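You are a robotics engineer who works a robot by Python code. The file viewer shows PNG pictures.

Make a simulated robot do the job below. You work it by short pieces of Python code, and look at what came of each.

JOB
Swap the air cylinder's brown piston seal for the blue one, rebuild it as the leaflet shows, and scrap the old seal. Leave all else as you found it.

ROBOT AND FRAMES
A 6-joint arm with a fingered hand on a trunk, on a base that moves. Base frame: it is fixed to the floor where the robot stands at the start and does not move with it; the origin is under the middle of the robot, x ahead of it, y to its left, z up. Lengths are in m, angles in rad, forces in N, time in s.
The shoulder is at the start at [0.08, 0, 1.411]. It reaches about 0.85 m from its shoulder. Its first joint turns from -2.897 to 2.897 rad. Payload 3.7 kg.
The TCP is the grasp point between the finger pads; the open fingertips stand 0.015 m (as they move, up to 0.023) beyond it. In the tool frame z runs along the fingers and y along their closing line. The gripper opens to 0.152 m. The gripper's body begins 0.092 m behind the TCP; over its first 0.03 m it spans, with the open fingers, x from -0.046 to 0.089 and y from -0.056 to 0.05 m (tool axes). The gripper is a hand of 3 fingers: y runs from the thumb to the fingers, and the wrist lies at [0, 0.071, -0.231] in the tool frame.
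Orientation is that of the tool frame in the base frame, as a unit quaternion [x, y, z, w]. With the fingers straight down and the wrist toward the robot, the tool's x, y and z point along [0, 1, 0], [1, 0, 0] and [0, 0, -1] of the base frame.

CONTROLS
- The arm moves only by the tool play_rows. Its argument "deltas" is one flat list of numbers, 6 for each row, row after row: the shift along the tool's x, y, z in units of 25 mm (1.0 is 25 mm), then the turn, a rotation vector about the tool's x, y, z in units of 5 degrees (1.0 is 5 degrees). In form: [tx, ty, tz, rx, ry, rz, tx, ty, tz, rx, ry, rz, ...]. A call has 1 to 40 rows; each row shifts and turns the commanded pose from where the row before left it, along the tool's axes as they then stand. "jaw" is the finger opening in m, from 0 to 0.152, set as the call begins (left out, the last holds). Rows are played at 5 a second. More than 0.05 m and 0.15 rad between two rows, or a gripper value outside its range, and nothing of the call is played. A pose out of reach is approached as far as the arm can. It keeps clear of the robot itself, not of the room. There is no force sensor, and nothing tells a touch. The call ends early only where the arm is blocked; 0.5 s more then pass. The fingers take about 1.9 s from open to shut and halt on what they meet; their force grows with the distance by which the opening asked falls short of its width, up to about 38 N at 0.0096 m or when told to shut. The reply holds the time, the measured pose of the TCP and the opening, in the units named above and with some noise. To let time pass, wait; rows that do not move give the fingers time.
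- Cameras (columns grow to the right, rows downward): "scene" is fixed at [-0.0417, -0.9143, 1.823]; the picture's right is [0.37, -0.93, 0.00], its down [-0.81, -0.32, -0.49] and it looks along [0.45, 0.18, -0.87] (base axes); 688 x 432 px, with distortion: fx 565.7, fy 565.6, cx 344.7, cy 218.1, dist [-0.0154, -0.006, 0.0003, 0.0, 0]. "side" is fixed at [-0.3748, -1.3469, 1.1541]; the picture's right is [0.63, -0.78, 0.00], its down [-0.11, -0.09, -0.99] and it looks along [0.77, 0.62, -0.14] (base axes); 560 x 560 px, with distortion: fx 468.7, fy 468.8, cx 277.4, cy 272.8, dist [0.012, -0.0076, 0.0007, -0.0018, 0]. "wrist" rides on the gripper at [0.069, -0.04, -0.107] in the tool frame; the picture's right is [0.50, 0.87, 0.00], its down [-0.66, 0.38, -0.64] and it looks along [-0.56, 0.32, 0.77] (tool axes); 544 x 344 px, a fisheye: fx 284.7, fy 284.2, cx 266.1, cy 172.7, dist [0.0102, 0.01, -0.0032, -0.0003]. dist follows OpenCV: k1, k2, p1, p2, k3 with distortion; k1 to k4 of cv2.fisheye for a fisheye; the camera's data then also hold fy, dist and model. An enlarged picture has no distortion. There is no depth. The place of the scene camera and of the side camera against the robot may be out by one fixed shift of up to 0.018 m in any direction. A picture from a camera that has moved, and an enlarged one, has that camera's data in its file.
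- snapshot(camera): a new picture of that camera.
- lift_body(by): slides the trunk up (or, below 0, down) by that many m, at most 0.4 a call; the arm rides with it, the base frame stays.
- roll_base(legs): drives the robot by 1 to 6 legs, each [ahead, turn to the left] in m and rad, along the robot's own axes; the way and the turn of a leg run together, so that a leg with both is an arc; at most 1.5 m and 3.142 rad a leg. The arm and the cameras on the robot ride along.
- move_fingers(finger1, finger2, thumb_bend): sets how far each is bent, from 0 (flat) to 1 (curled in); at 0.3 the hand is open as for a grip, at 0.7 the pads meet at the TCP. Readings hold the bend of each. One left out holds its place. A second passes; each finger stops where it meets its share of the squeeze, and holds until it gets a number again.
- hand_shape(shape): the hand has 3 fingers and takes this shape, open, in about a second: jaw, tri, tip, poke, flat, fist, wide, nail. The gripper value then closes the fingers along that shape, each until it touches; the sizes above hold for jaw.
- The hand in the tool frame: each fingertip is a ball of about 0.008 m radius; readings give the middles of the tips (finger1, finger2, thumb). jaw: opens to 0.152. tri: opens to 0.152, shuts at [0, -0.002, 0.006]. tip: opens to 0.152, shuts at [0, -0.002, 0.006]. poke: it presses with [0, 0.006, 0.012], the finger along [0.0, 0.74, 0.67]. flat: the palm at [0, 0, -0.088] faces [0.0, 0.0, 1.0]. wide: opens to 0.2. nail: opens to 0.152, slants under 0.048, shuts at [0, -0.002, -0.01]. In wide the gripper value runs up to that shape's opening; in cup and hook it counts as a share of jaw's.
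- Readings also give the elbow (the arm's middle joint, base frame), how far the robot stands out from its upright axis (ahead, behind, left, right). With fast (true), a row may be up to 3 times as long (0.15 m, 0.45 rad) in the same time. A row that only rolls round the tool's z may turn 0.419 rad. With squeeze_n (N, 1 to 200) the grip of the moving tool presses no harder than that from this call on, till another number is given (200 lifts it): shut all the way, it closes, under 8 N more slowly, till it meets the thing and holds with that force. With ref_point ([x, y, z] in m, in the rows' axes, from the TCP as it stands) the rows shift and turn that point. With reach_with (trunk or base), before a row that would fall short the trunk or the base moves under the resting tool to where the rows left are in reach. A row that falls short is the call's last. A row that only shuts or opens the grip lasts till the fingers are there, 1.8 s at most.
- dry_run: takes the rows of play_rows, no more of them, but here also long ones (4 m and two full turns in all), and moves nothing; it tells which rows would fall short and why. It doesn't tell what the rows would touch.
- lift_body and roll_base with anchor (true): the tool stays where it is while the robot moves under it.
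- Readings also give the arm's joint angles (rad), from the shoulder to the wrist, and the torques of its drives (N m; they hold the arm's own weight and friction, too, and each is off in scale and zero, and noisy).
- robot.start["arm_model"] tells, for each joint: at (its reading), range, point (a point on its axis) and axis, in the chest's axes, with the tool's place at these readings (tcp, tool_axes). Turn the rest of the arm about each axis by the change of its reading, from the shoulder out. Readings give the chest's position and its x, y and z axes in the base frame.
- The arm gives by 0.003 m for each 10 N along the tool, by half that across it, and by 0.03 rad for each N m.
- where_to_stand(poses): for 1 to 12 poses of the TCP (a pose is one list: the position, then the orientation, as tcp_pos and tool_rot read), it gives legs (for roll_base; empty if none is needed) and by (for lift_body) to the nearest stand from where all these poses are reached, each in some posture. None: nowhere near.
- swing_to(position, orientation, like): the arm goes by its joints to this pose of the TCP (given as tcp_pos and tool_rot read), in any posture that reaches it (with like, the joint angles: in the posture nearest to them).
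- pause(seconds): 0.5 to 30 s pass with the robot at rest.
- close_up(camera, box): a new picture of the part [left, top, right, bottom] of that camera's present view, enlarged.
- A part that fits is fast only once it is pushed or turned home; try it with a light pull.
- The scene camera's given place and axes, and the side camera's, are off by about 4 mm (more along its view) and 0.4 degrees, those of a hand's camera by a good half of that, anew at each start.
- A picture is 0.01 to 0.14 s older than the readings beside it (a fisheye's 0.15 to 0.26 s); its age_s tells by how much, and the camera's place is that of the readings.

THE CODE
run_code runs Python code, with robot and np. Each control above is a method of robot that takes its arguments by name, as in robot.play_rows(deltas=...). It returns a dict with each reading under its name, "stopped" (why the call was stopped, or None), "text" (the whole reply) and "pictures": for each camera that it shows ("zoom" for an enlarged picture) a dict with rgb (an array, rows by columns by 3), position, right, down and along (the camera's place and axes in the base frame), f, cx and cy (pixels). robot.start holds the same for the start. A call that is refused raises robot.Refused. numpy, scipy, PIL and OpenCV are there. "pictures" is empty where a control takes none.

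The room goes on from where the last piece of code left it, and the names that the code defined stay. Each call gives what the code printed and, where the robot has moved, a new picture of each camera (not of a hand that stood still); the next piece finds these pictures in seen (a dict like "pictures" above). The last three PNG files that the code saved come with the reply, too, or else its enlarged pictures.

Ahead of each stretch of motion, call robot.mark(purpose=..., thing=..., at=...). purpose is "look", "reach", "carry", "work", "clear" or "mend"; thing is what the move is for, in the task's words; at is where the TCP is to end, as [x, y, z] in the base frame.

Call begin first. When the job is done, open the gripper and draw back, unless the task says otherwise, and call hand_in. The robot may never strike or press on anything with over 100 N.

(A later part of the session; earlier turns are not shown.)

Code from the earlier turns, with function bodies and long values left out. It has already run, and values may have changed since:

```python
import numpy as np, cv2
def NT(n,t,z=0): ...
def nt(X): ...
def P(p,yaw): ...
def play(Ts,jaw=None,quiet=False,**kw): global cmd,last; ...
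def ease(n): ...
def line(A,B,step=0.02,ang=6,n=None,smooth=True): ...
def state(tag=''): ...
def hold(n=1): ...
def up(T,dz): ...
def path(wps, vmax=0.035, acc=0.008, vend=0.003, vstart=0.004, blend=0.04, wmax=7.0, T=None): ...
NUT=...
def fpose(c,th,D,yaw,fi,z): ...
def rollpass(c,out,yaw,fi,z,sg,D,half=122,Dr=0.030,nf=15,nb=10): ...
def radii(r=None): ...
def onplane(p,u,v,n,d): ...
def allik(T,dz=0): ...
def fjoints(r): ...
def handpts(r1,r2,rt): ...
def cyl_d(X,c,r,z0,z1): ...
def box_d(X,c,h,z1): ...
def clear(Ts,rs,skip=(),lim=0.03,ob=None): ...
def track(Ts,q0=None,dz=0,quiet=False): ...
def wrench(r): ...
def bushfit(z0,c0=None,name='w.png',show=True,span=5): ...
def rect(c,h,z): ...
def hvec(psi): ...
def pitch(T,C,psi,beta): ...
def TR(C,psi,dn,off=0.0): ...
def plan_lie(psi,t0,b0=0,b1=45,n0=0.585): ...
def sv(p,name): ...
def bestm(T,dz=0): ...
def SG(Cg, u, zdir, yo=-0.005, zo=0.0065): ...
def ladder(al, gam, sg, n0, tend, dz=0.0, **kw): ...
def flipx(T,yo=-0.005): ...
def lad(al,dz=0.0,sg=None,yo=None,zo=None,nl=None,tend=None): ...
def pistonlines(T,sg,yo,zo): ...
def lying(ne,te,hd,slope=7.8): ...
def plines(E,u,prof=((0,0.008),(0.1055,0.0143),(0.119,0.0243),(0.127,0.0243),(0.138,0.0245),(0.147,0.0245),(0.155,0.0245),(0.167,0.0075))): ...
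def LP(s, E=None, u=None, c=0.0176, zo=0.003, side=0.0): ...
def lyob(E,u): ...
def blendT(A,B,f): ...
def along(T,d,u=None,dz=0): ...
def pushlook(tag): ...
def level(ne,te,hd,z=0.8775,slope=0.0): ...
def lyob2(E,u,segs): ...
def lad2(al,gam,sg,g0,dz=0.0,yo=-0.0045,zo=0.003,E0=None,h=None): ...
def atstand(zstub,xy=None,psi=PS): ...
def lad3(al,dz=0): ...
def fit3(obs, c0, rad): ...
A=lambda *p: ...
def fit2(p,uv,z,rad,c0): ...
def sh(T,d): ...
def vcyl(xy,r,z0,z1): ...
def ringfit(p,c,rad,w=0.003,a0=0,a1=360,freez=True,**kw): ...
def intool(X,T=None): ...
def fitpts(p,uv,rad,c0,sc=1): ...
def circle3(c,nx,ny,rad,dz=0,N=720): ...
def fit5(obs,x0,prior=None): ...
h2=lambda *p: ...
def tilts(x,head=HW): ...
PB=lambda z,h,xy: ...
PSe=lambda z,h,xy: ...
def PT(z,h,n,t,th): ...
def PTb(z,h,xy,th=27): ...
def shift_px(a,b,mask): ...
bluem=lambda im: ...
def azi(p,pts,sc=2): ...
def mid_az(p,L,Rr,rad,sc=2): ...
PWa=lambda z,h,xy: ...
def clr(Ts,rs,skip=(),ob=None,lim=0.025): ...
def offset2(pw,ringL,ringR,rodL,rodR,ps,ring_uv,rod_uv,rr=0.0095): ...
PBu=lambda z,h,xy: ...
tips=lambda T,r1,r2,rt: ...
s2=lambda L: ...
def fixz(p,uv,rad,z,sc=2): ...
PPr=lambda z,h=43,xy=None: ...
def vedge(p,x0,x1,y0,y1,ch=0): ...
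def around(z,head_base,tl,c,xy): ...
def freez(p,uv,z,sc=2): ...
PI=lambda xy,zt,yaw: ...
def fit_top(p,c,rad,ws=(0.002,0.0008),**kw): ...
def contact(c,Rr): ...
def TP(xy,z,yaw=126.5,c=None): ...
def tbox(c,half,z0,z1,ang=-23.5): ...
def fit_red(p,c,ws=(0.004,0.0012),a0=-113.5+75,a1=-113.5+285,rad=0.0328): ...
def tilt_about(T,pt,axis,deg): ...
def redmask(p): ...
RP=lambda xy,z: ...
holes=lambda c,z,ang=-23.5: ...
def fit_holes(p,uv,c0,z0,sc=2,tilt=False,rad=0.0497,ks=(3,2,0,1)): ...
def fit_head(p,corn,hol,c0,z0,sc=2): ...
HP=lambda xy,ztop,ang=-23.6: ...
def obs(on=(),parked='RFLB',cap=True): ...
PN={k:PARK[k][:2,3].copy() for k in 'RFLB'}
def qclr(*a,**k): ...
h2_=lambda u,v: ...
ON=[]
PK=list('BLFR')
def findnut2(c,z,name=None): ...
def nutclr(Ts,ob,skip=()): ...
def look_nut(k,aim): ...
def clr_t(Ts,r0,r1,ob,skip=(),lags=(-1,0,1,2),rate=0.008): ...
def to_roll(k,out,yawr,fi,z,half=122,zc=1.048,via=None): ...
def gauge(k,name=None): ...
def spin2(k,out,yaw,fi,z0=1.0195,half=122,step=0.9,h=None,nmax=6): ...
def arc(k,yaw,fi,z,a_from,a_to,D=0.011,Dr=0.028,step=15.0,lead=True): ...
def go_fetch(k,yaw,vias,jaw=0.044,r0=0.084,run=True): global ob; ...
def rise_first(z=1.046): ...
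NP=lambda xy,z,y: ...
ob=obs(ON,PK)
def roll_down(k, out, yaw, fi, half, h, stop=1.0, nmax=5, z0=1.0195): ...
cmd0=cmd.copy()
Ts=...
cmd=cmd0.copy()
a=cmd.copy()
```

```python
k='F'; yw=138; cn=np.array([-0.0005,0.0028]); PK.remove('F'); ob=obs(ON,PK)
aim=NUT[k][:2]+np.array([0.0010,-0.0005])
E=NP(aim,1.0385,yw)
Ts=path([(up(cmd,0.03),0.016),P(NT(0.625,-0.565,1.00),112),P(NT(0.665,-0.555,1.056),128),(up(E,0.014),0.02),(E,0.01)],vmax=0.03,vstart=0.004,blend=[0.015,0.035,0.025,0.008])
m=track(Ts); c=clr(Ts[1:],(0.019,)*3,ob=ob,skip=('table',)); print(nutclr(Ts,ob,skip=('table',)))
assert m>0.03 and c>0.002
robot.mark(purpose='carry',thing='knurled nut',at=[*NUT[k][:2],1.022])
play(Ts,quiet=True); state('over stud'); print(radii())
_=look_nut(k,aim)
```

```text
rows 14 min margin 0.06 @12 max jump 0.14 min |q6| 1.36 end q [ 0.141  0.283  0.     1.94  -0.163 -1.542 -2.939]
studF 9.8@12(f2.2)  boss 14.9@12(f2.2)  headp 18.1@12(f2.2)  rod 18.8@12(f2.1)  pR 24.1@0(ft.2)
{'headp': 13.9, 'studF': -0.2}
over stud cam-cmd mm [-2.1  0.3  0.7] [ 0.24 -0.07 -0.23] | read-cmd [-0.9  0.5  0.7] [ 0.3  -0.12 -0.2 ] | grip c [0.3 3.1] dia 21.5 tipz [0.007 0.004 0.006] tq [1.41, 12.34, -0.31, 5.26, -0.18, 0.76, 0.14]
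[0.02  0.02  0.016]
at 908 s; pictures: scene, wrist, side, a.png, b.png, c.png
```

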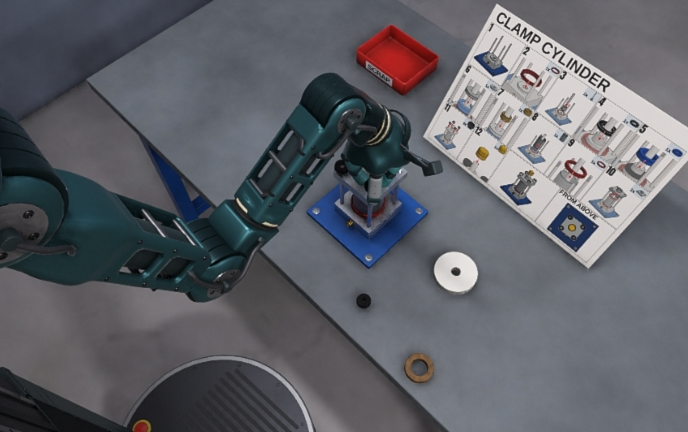

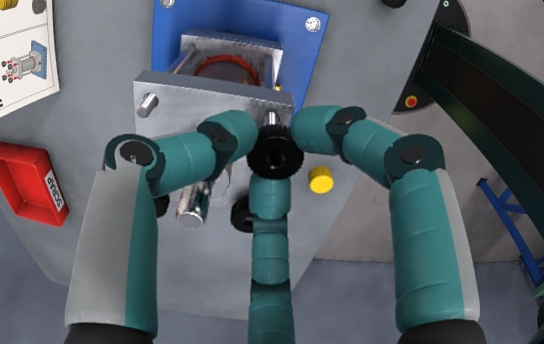

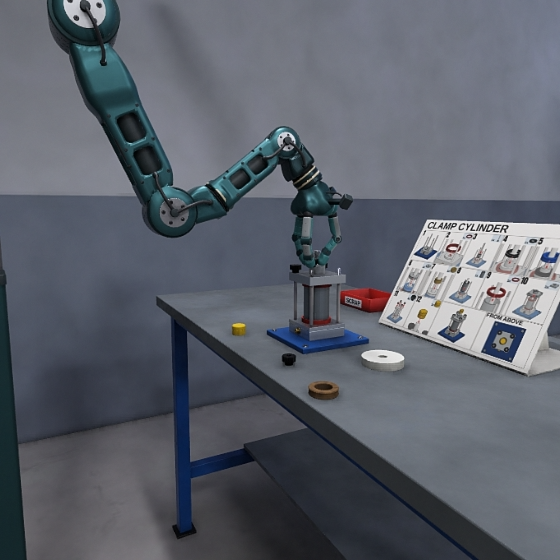

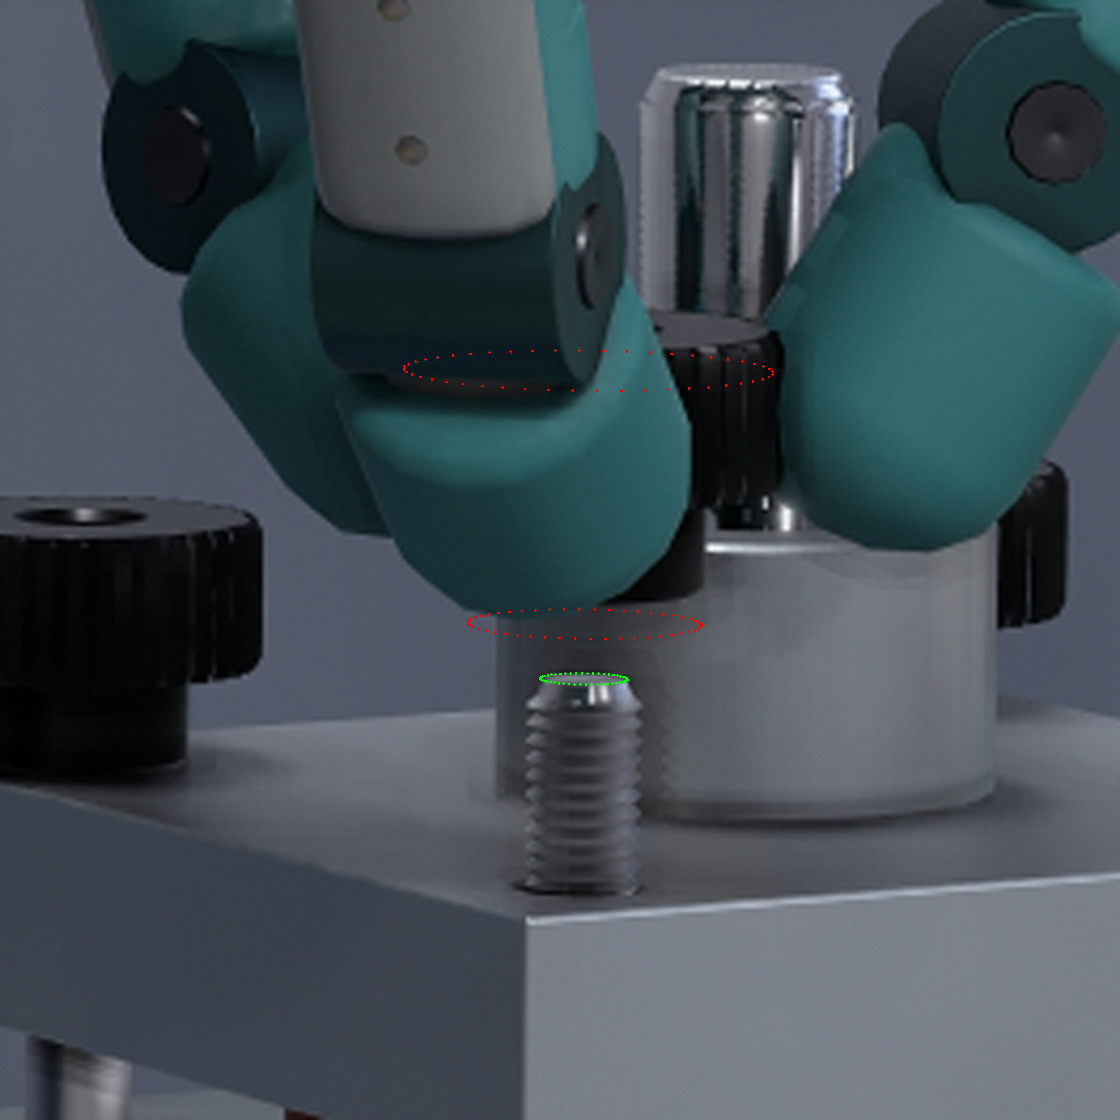

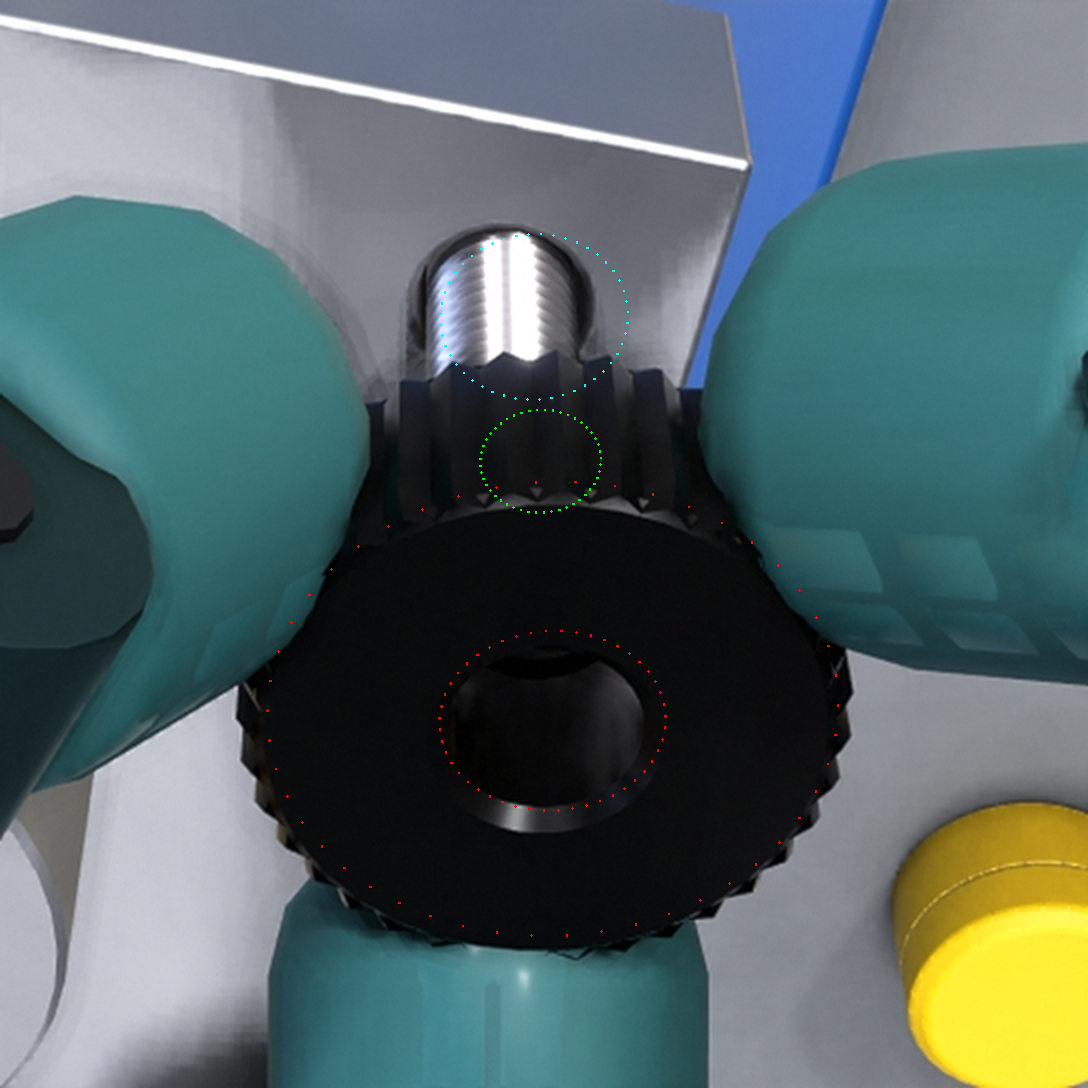

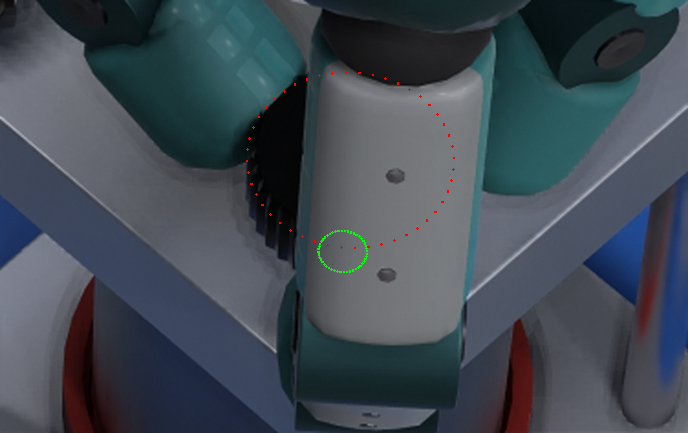

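```python
aim=aim+np.array([0.0014,0.0009])
play(line(cmd,NP(aim,1.0338,yw),n=3),quiet=True); state('near stud')
_=look_nut(k,aim)
```

```text
near stud cam-cmd mm [-2.4  1.   1.1] [ 0.3  -0.14 -0.21] | read-cmd [-1.1 -0.1  1.1] [ 0.35 -0.22 -0.2 ] | grip c [0.3 3. ] dia 21.5 tipz [0.007 0.006 0.006] tq [0.71, 11.79, 0.05, 4.76, -0.19, 0.75, 0.13]
at 909 s; pictures: scene, wrist, side, a.png, b.png, c.png
```

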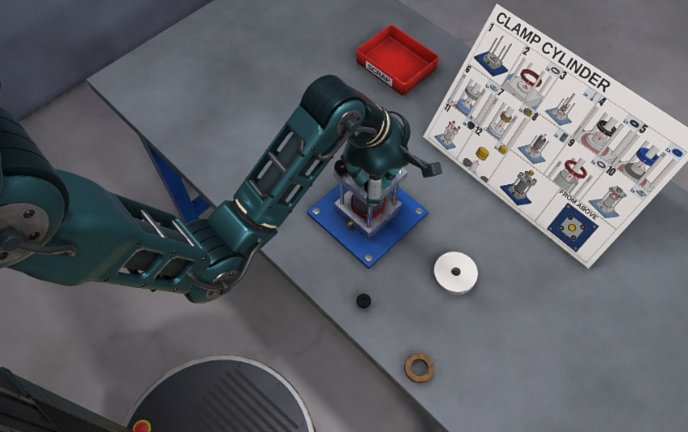

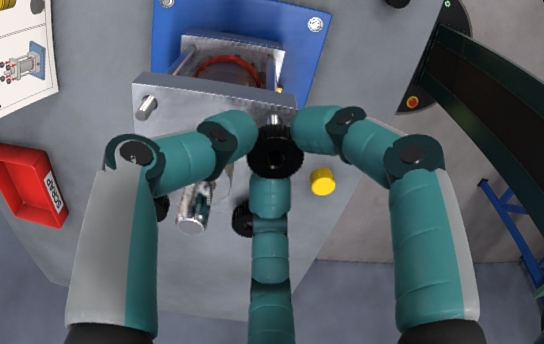

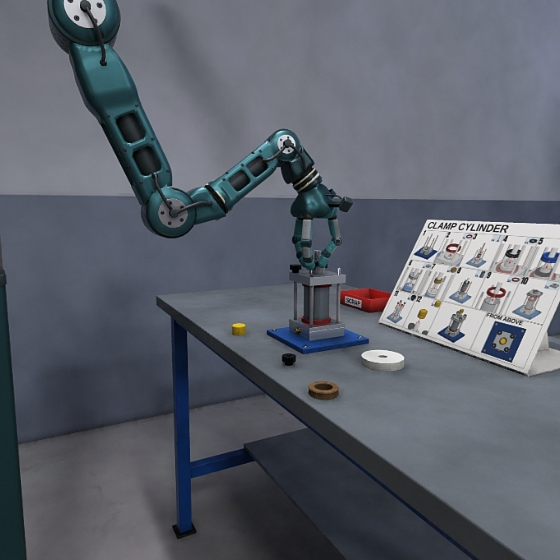

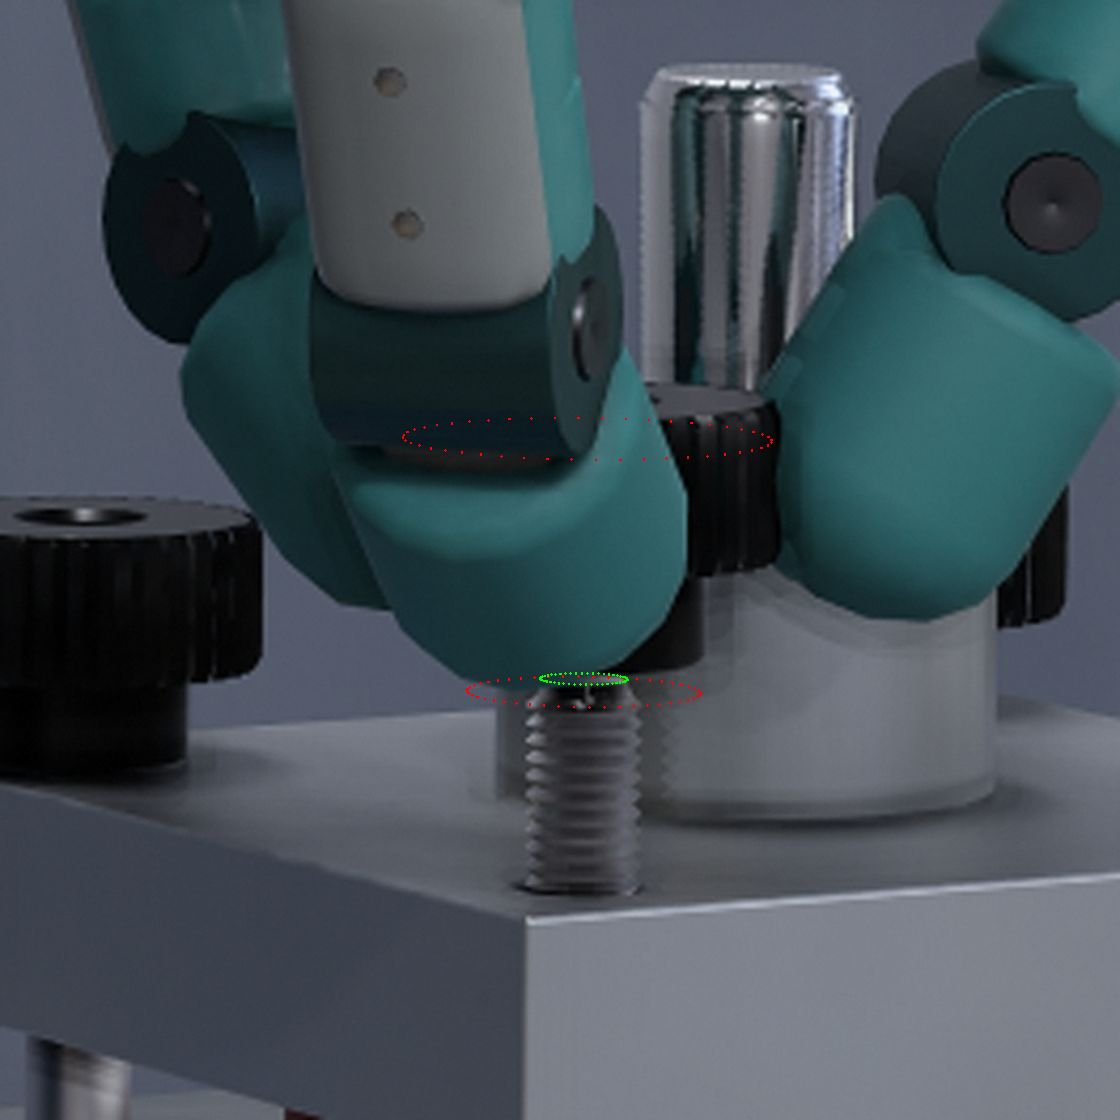

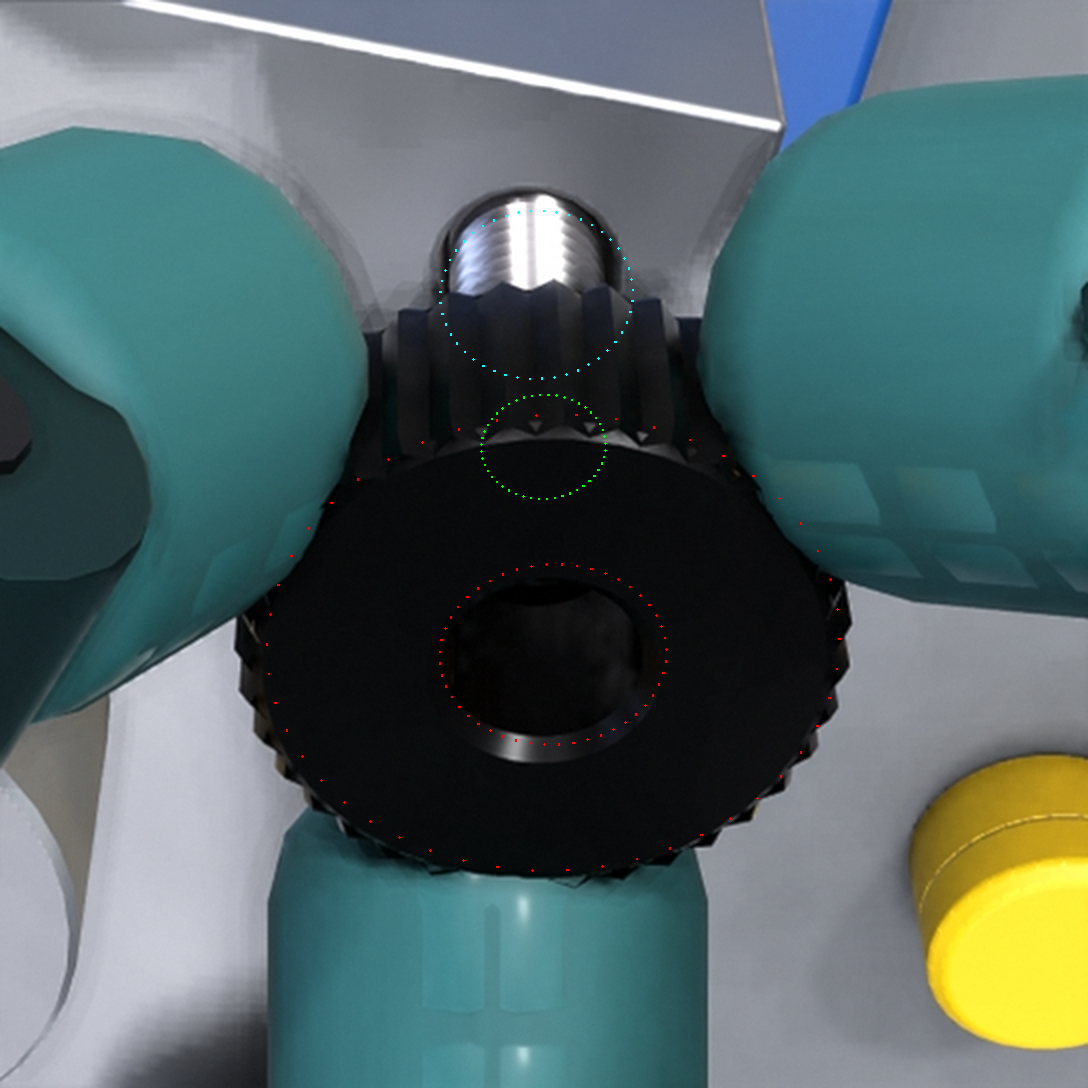

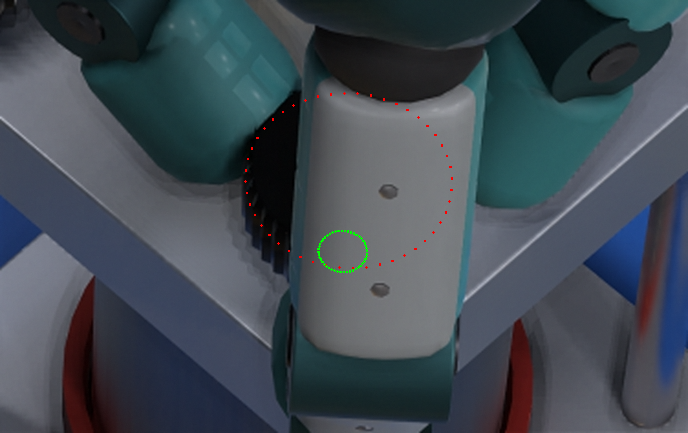

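```python
play(line(cmd,NP(aim,1.0218,yw),n=5),quiet=True); state('on stud'); g=gauge(k,'d.png'); print(g)
Ts=[NP(aim,1.0218-0.0005*s,yw+s*(112-yw)) for s in ease(5)]
c=clr(Ts,(0.020,0.020,0.016),ob=ob,skip=('studF','headp')); print(track(Ts))
if 3.4<g<4.1 and c>0.001:
    robot.mark(purpose='work',thing='knurled nut',at=[*NUT[k][:2],1.0215])
    play(Ts,quiet=True); state('started'); print(gauge(k,'a.png'),radii())
```

```text
on stud cam-cmd mm [-2.1  1.8  1.3] [ 0.41 -0.15 -0.26] | read-cmd [-0.6  1.5  1. ] [ 0.3  -0.12 -0.2 ] | grip c [0.3 3. ] dia 21.5 tipz [0.007 0.006 0.006] tq [1.23, 11.7, -0.01, 5.09, -0.23, 0.51, 0.09]
3.77
boss -1.5@4(f2.2)  rod 1.5@4(f2.1)  nutL 13.7@1(f2.1)  studL 23.7@1(f2.1)
rows 5 min margin 0.14 @0 max jump 0.11 min |q6| 1.49 end q [ 0.064  0.3    0.     1.841 -0.472 -1.602 -2.503]
0.1427785837467983
at 911 s; pictures: scene, wrist, side, d.png
```

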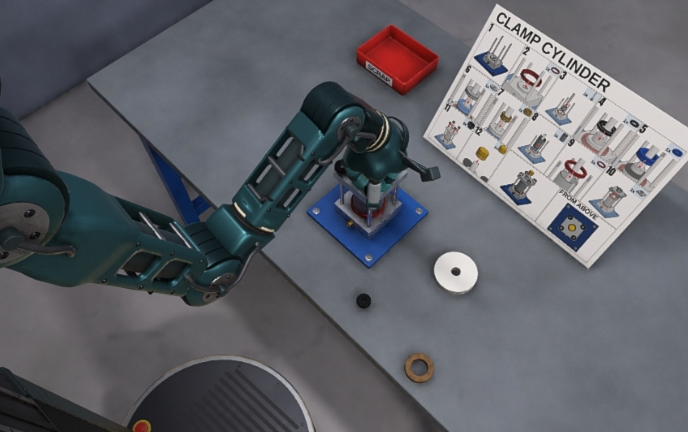

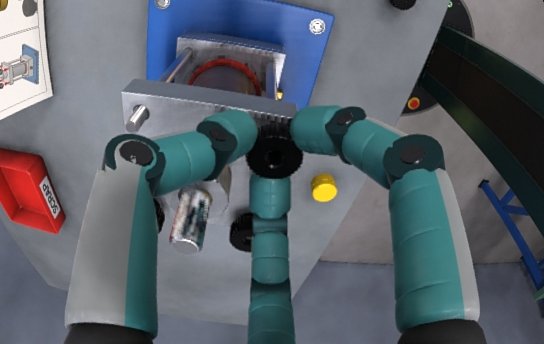

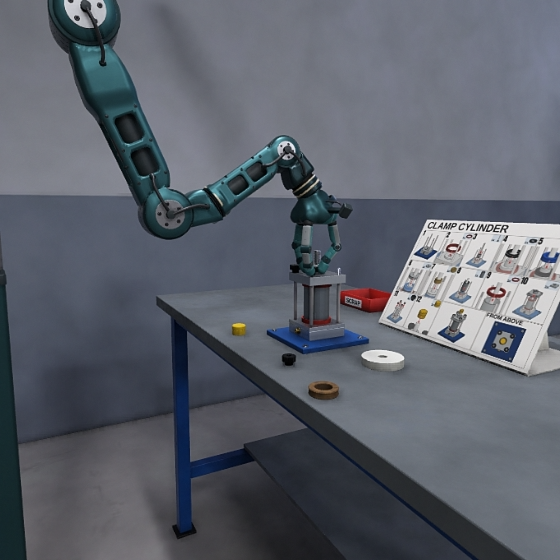

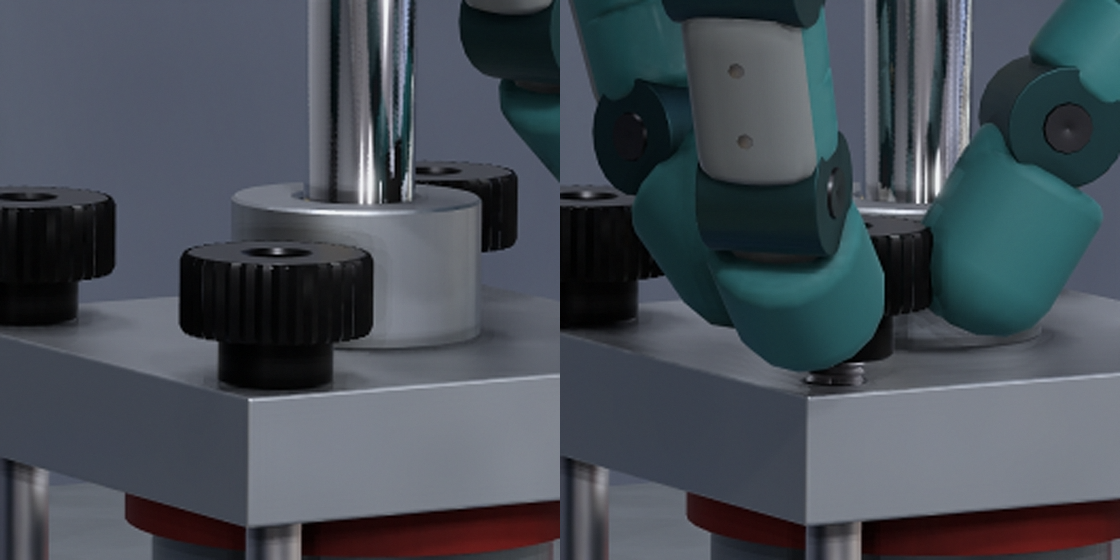

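```python
Ts=[NP(aim,1.0218-0.0005*s,yw+s*(126-yw)) for s in ease(3)]
c=clr(Ts,(0.020,0.020,0.016),ob=ob,skip=('studF','headp')); assert c>0.001
robot.mark(purpose='work',thing='knurled nut',at=[*NUT[k][:2],1.0215])
play(Ts,quiet=True); state('started'); print(gauge(k,'a.png'),radii())
ON.append('F'); ob=obs(ON,PK)
S_=fpose(NUT['F'],201.5+122,0.028,138,0,1.0215); print(np.round(S_[:3,3],4))
for zc in (1.048,1.06,1.072):
    Ts=to_roll('F',201.5,138,0,1.0215,122,zc=zc)
    print(zc,len(Ts),track(Ts,quiet=True),clr_t(Ts,0.0185,0.084,ob,skip=('nutF','studF','headp')),clr_t(Ts[3:],0.04,0.084,ob,skip=('headp',)))
Ts=rollpass(NUT['F'],201.5,138,0,1.0205,-1,0.011,half=122,nf=14,nb=9)
print(track(Ts)); c=clr(Ts,(0.084,)*3,ob=ob,skip=('nutF','studF'))
```

```text
boss 4.2@2(f2.2)  rod 10.7@2(f2.1)  nutL 13.5@1(f2.1)  studL 23.6@1(f2.1)
started cam-cmd mm [-1.5  1.9  1.8] [-0.07 -0.45  0.17] | read-cmd [-0.3  1.6  1.2] [ 0.14 -0.44  0.25] | grip c [0.3 3. ] dia 21.5 tipz [0.007 0.006 0.006] tq [0.23, 12.29, -0.09, 4.57, -0.2, 0.35, 0.07]
3.69 [0.02  0.02  0.016]
[ 0.538 -0.776  1.022]
1.048 13 0.19719304590795161 (np.float64(0.003697364429001374), ('boss', 0, 'f2.2', 0, np.float64(0.026))) (np.float64(0.004670828495073803), ('rod', 1, 'f2.2', 2, np.float64(0.04)))
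1.06 15 0.18817450300904737 (np.float64(0.003697364429001374), ('boss', 0, 'f2.2', 0, np.float64(0.026))) (np.float64(0.006495817045869387), ('nutF', 10, 'f1.2', -1, np.float64(0.084)))
1.072 17 0.17950005831813565 (np.float64(0.003697364429001374), ('boss', 0, 'f2.2', 0, np.float64(0.026))) (np.float64(0.006495817045869387), ('nutF', 12, 'f1.2', -1, np.float64(0.084)))
rows 27 min margin 0.16 @23 max jump 0.34 min |q6| 1.35 end q [ 0.015  0.5    0.     1.503 -0.248 -1.348 -2.788]
0.15560111832243306
headp 1.9@0(f1.2)  boss 13.5@26(f1.2)  rod 13.6@16(f1.1)  nutB 18.4@23(f2.2)  nutL 19.5@17(f1.2)
at 912 s; pictures: scene, wrist, side, a.png
```

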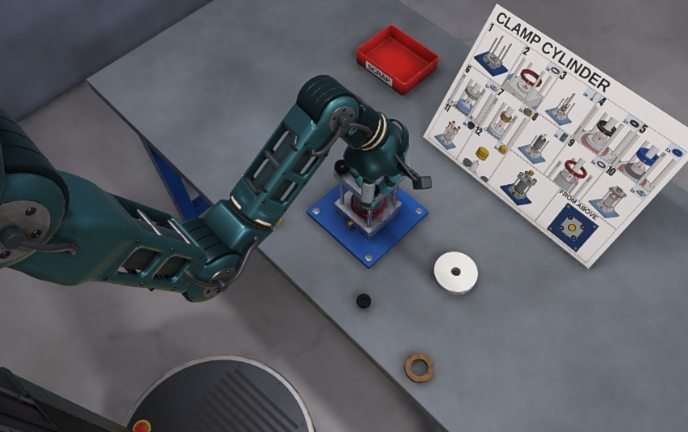

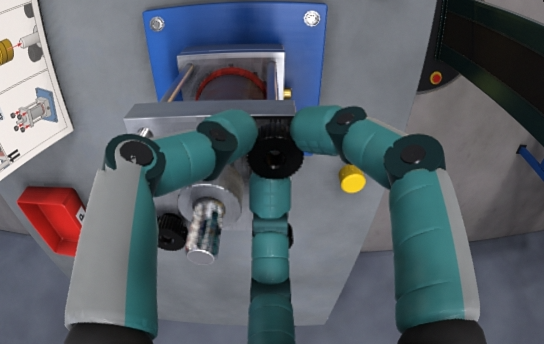

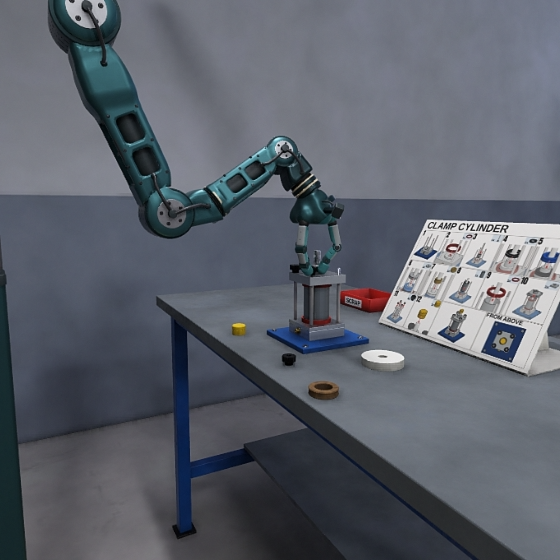

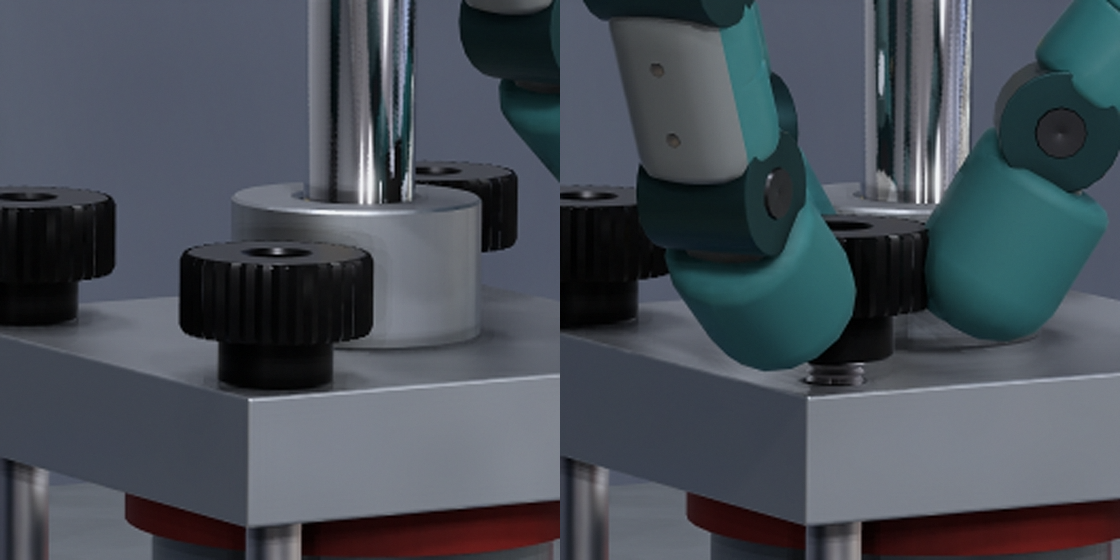

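```python
def to_straddle(k,out,yaw,fi,half,zc,z1=1.044,jaw1=0.034):
    S_=fpose(NUT[k],out+half,0.028,yaw,fi,1.0215)
    global cmd
    cmd0=cmd.copy(); a1=cmd.copy(); a1[2,3]=z1
    T1=hold(1)+path([a1],vmax=0.014,vstart=0.005,vend=0.012)
    a=a1.copy(); a[2,3]=zc; b=S_.copy(); b[2,3]=zc
    Ts=path([(a,0.015),(b,0.02),(S_,0.014)],vmax=0.02,vstart=0.008,blend=[0.012,0.02],T=a1)
    m=track(T1+Ts); c=clr_t(Ts,jaw1/2+0.008,0.084,ob,skip=('headp',)); c1=clr_t(T1,0.0185,jaw1/2+0.008,ob,skip=('headp','nut'+k,'stud'+k)); print(c1,c)
    assert m>0.03 and c[0]>0.002 and c1[0]>0.0005
    robot.mark(purpose='reach',thing='knurled nut',at=list(S_[:3,3]))
    play(T1,jaw=jaw1,squeeze_n=200,quiet=True)
    play(Ts,jaw=0.152,quiet=True); state('straddle'); print(radii(),gauge(k,'d.png'))
to_straddle('F',201.5,138,0,122,1.066)
robot.mark(purpose='work',thing='knurled nut',at=[*NUT['F'][:2],1.02])
hF=roll_down('F',201.5,138,0,122,3.7,stop=1.1)
```

```text
rows 15 min margin 0.19 @10 max jump 0.07 min |q6| 1.36 end q [ 0.013  0.495  0.     1.516 -0.248 -1.356 -2.788]
(np.float64(0.003616287819114097), ('boss', 0, 'f2.2', -1, np.float64(0.025))) (np.float64(0.0004696878616975587), ('rod', 2, 'f2.2', 2, np.float64(0.033)))
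Traceback (most recent call last):
  File "code340", line 13, in <module>
    to_straddle('F',201.5,138,0,122,1.066)
    ~~~~~~~~~~~^^^^^^^^^^^^^^^^^^^^^^^^^^^
  File "code340", line 9, in to_straddle
    assert m>0.03 and c[0]>0.002 and c1[0]>0.0005
           ^^^^^^^^^^^^^^^^^^^^^^^^^^^^^^^^^^^^^^
AssertionError
at 912 s; pictures: none, as the robot has not moved
```

```python
to_straddle('F',201.5,138,0,122,1.074)
robot.mark(purpose='work',thing='knurled nut',at=[*NUT['F'][:2],1.02])
hF=roll_down('F',201.5,138,0,122,3.7,stop=1.1)
```

```text
rows 16 min margin 0.18 @11 max jump 0.07 min |q6| 1.36 end q [ 0.013  0.495  0.     1.516 -0.248 -1.356 -2.788]
(np.float64(0.003616287819114097), ('boss', 0, 'f2.2', -1, np.float64(0.025))) (np.float64(0.006495817045869387), ('nutF', 10, 'f1.2', -1, np.float64(0.084)))
straddle cam-cmd mm [-0.   2.1  1.1] [ 0.24 -0.08 -0.18] | read-cmd [1.3 1.4 2.3] [ 0.15 -0.06 -0.2 ] | grip c [-0.1 -0.6] dia 152.9 tipz [0.007 0.006 0.006] tq [1.37, 15.76, 0.04, 5.23, -0.27, 0.75, 0.08]
[0.084 0.084 0.085] 3.75
920.8 rise 3.03
927.7 rise 2.41
935.2 rise 1.69
941.7 rise 1.06
at 942 s; pictures: scene, wrist, side, d.png, b.png
```

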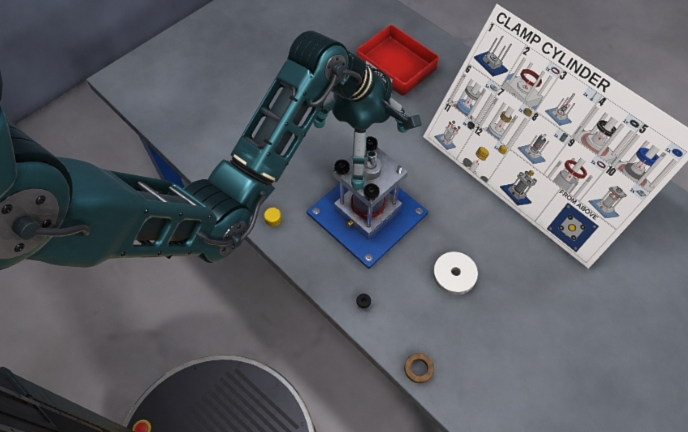

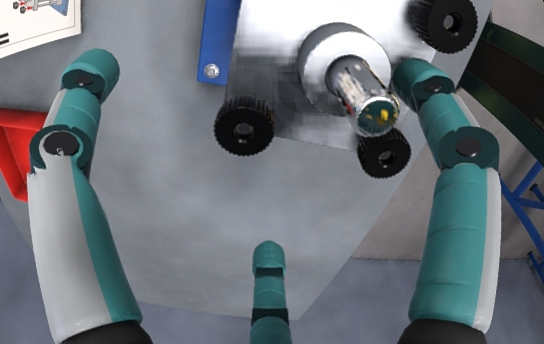

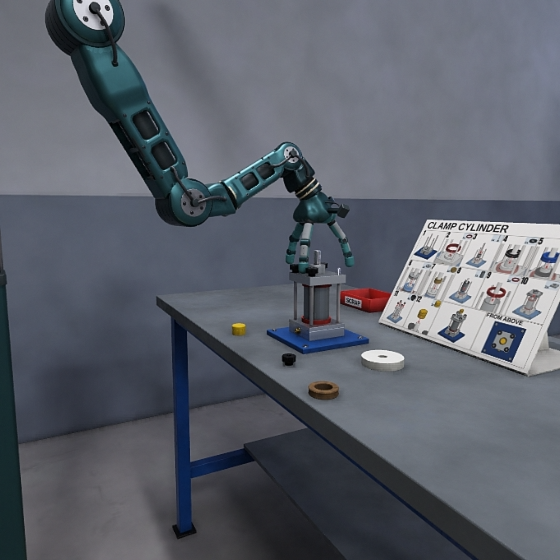

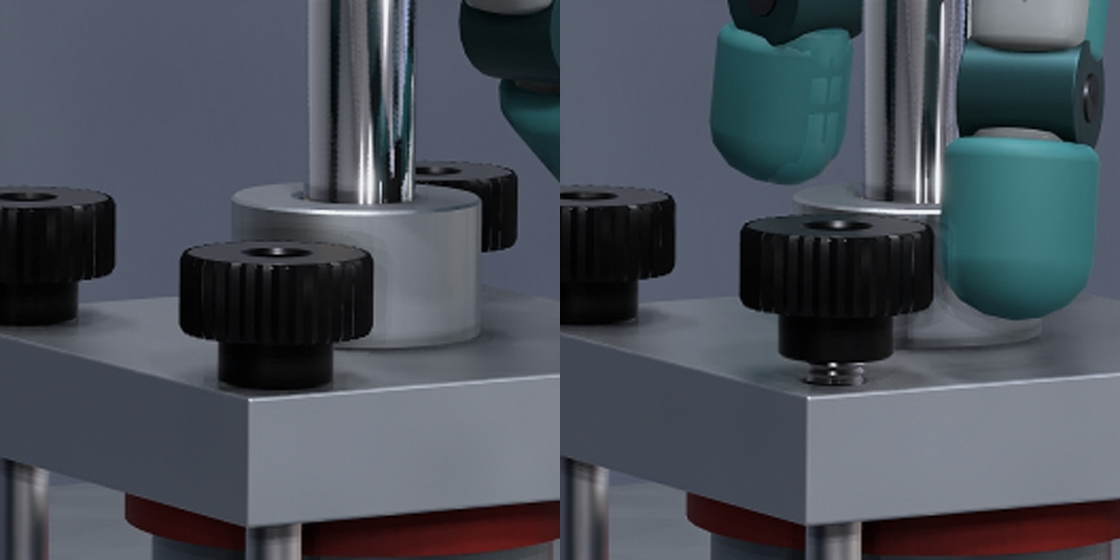

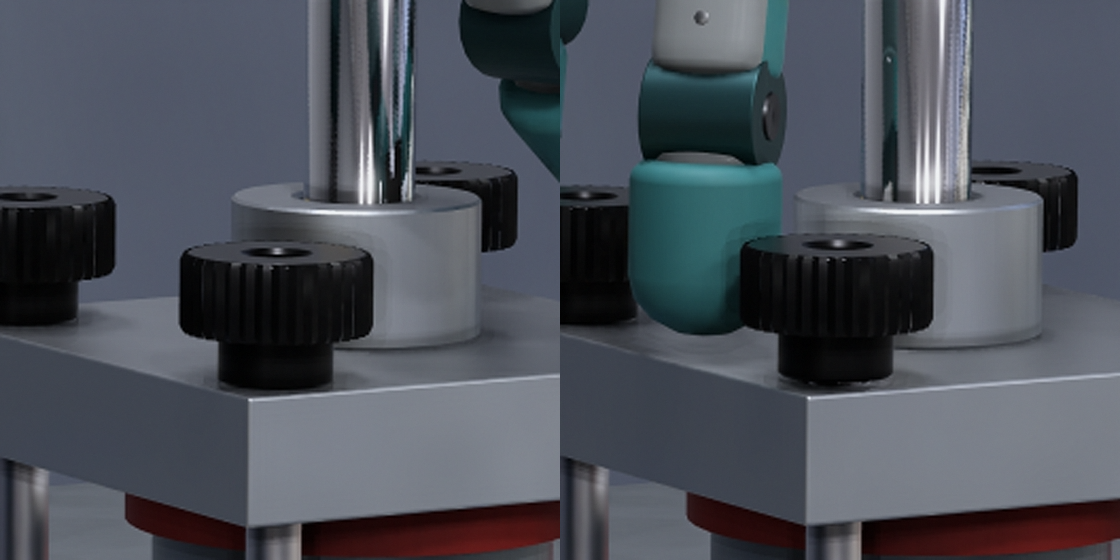

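```python
Ts=rollpass(NUT['F'],201.5,138,0,1.0195+0.0005,-1,0.011,half=122,nf=14,nb=9)
play(Ts[18:]+Ts[:18],quiet=True); hF=gauge('F','b.png'); print(hF,gauge('B'),gauge('L'))
def last_arc(k,out,yaw,fi,half,h,per=0.68,z=1.0195):
    span=float(np.clip(h/per,0.15,1.0))*(2*half-28)+14; a_to=out-half+6; a_from=min(a_to+span,out+half-12)
    back=[fpose(NUT[k],(out-half+3)+s*((a_from+10)-(out-half+3)),0.030,yaw,fi,z) for s in ease(max(4,int(np.ceil((a_from+10-(out-half+3))/27))))]
    return back+arc(k,yaw,fi,z,a_from,a_to)
Ts=last_arc('F',201.5,138,0,122,hF-0.02); print(len(Ts),track(Ts)); c=clr(Ts,(0.084,)*3,ob=ob,skip=('nutF','studF'))
if 0.12<hF<0.7 and c>0.0005:
    play(Ts,quiet=True); print(gauge('F','b.png'),gauge('B'),gauge('L')); state('rolled')
print(np.round(nt(cmd[:3,3]),3))
```

```text
0.36 0.03 0.13
rows 18 min margin 0.16 @4 max jump 0.05 min |q6| 1.41 end q [-0.074  0.41   0.     1.651 -0.298 -1.426 -2.726]
18 0.16074131603475283
headp 0.9@6(f1.2)  boss 13.7@17(f1.2)  rod 13.8@16(f1.1)  nutL 19.1@17(f1.2)
-0.01 0.04 0.13
rolled cam-cmd mm [-0.5  0.7  1.4] [ 0.09 -0.29 -0.09] | read-cmd [1.2 0.9 2.6] [ 0.24 -0.27 -0.1 ] | grip c [-2.2 -1. ] dia 149.9 tipz [0.007 0.006 0.006] tq [1.52, 14.31, -0.16, 4.76, -0.18, 0.53, 0.06]
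[ 0.769 -0.464  1.02 ]
at 952 s; pictures: scene, wrist, side, b.png
```

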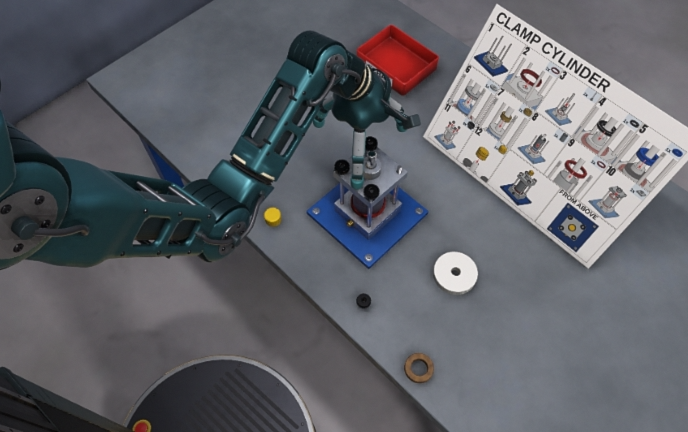

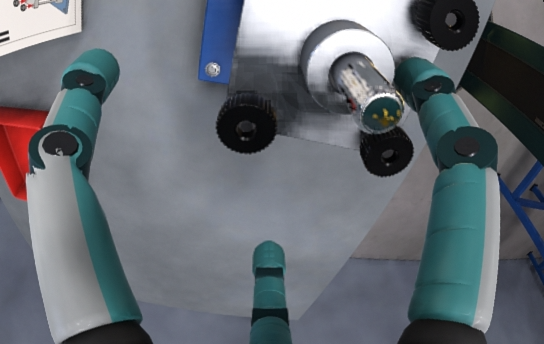

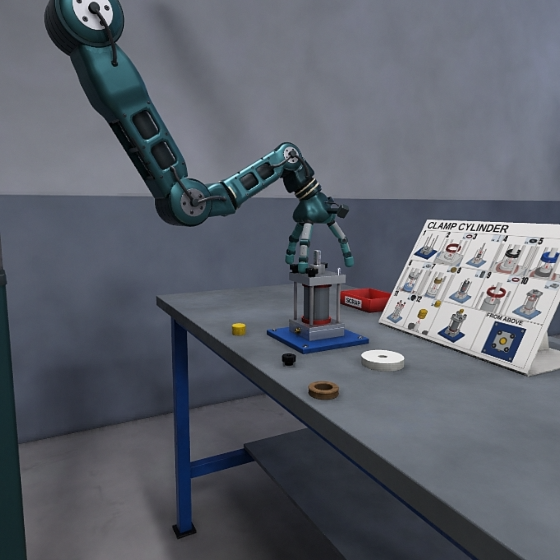

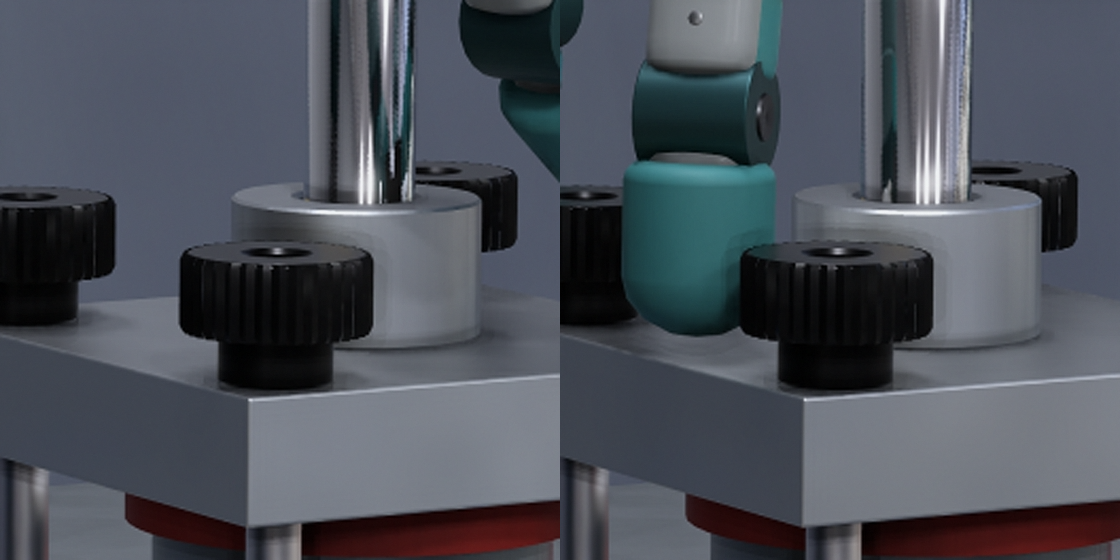

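```python
cmd0=cmd.copy(); cmd[2,3]=1.058; a=cmd.copy(); a[2,3]=1.08
V=[(a,0.018),P(NT(0.675,-0.575,1.08),114),P(NT(0.615,-0.63,0.98),96)]
Ts=go_fetch('R',92,V,run=False); cmd=cmd0.copy()
c=clr_t(Ts,0.084,0.03,ob,skip=('headp',)); assert c[0]>0.004
robot.mark(purpose='reach',thing='knurled nut',at=[*PN['R'],0.8685])
rise_first(1.058)
go_fetch('R',92,V)
```

```text
rows 18 min margin 0.22 @1 max jump 0.14 min |q6| 1.28 end q [ 0.319 -0.005  0.     1.73  -0.543 -1.281 -2.223]
(np.float64(0.012038292838499366), ('pR', 17, 'f2.2', -1, np.float64(0.03)))
rows 18 min margin 0.22 @6 max jump 0.07 min |q6| 1.28 end q [ 0.312 -0.009  0.     1.734 -0.546 -1.284 -2.216]
(np.float64(0.012038292838499366), ('pR', 17, 'f2.2', -1, np.float64(0.03)))
above nut cam-cmd mm [-1.1  2.  -0.1] [-0.11 -0.33  0.09] | read-cmd [0.2 1.7 0.5] [-0.11 -0.46 -0.05] | grip c [0.3 0.1] dia 43.9 tipz [0.007 0.007 0.007] tq [0.4, 7.23, -0.44, 5.52, -0.5, 0.35, 0.12]
[0.03 0.03 0.03]
(array([ 0.307, -0.825,  0.869]), 0.0002735766977700659, 60) [1.526 0.204]
plate 20.2@0(f2.1)
nut grip cam-cmd mm [-1.5  1.4 -0.6] [-0.17 -0.39 -0.03] | read-cmd [0.4 1.5 1.6] [-0.11 -0.46 -0.05] | grip c [0.9 0.8] dia 20.0 tipz [0.006 0.006 0.006] tq [0.87, 7.87, -0.23, 5.11, -0.42, 0.32, 0.1]
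[0.019 0.018 0.017]
at 960 s; pictures: scene, wrist, side, a.png, b.png, c.png
```

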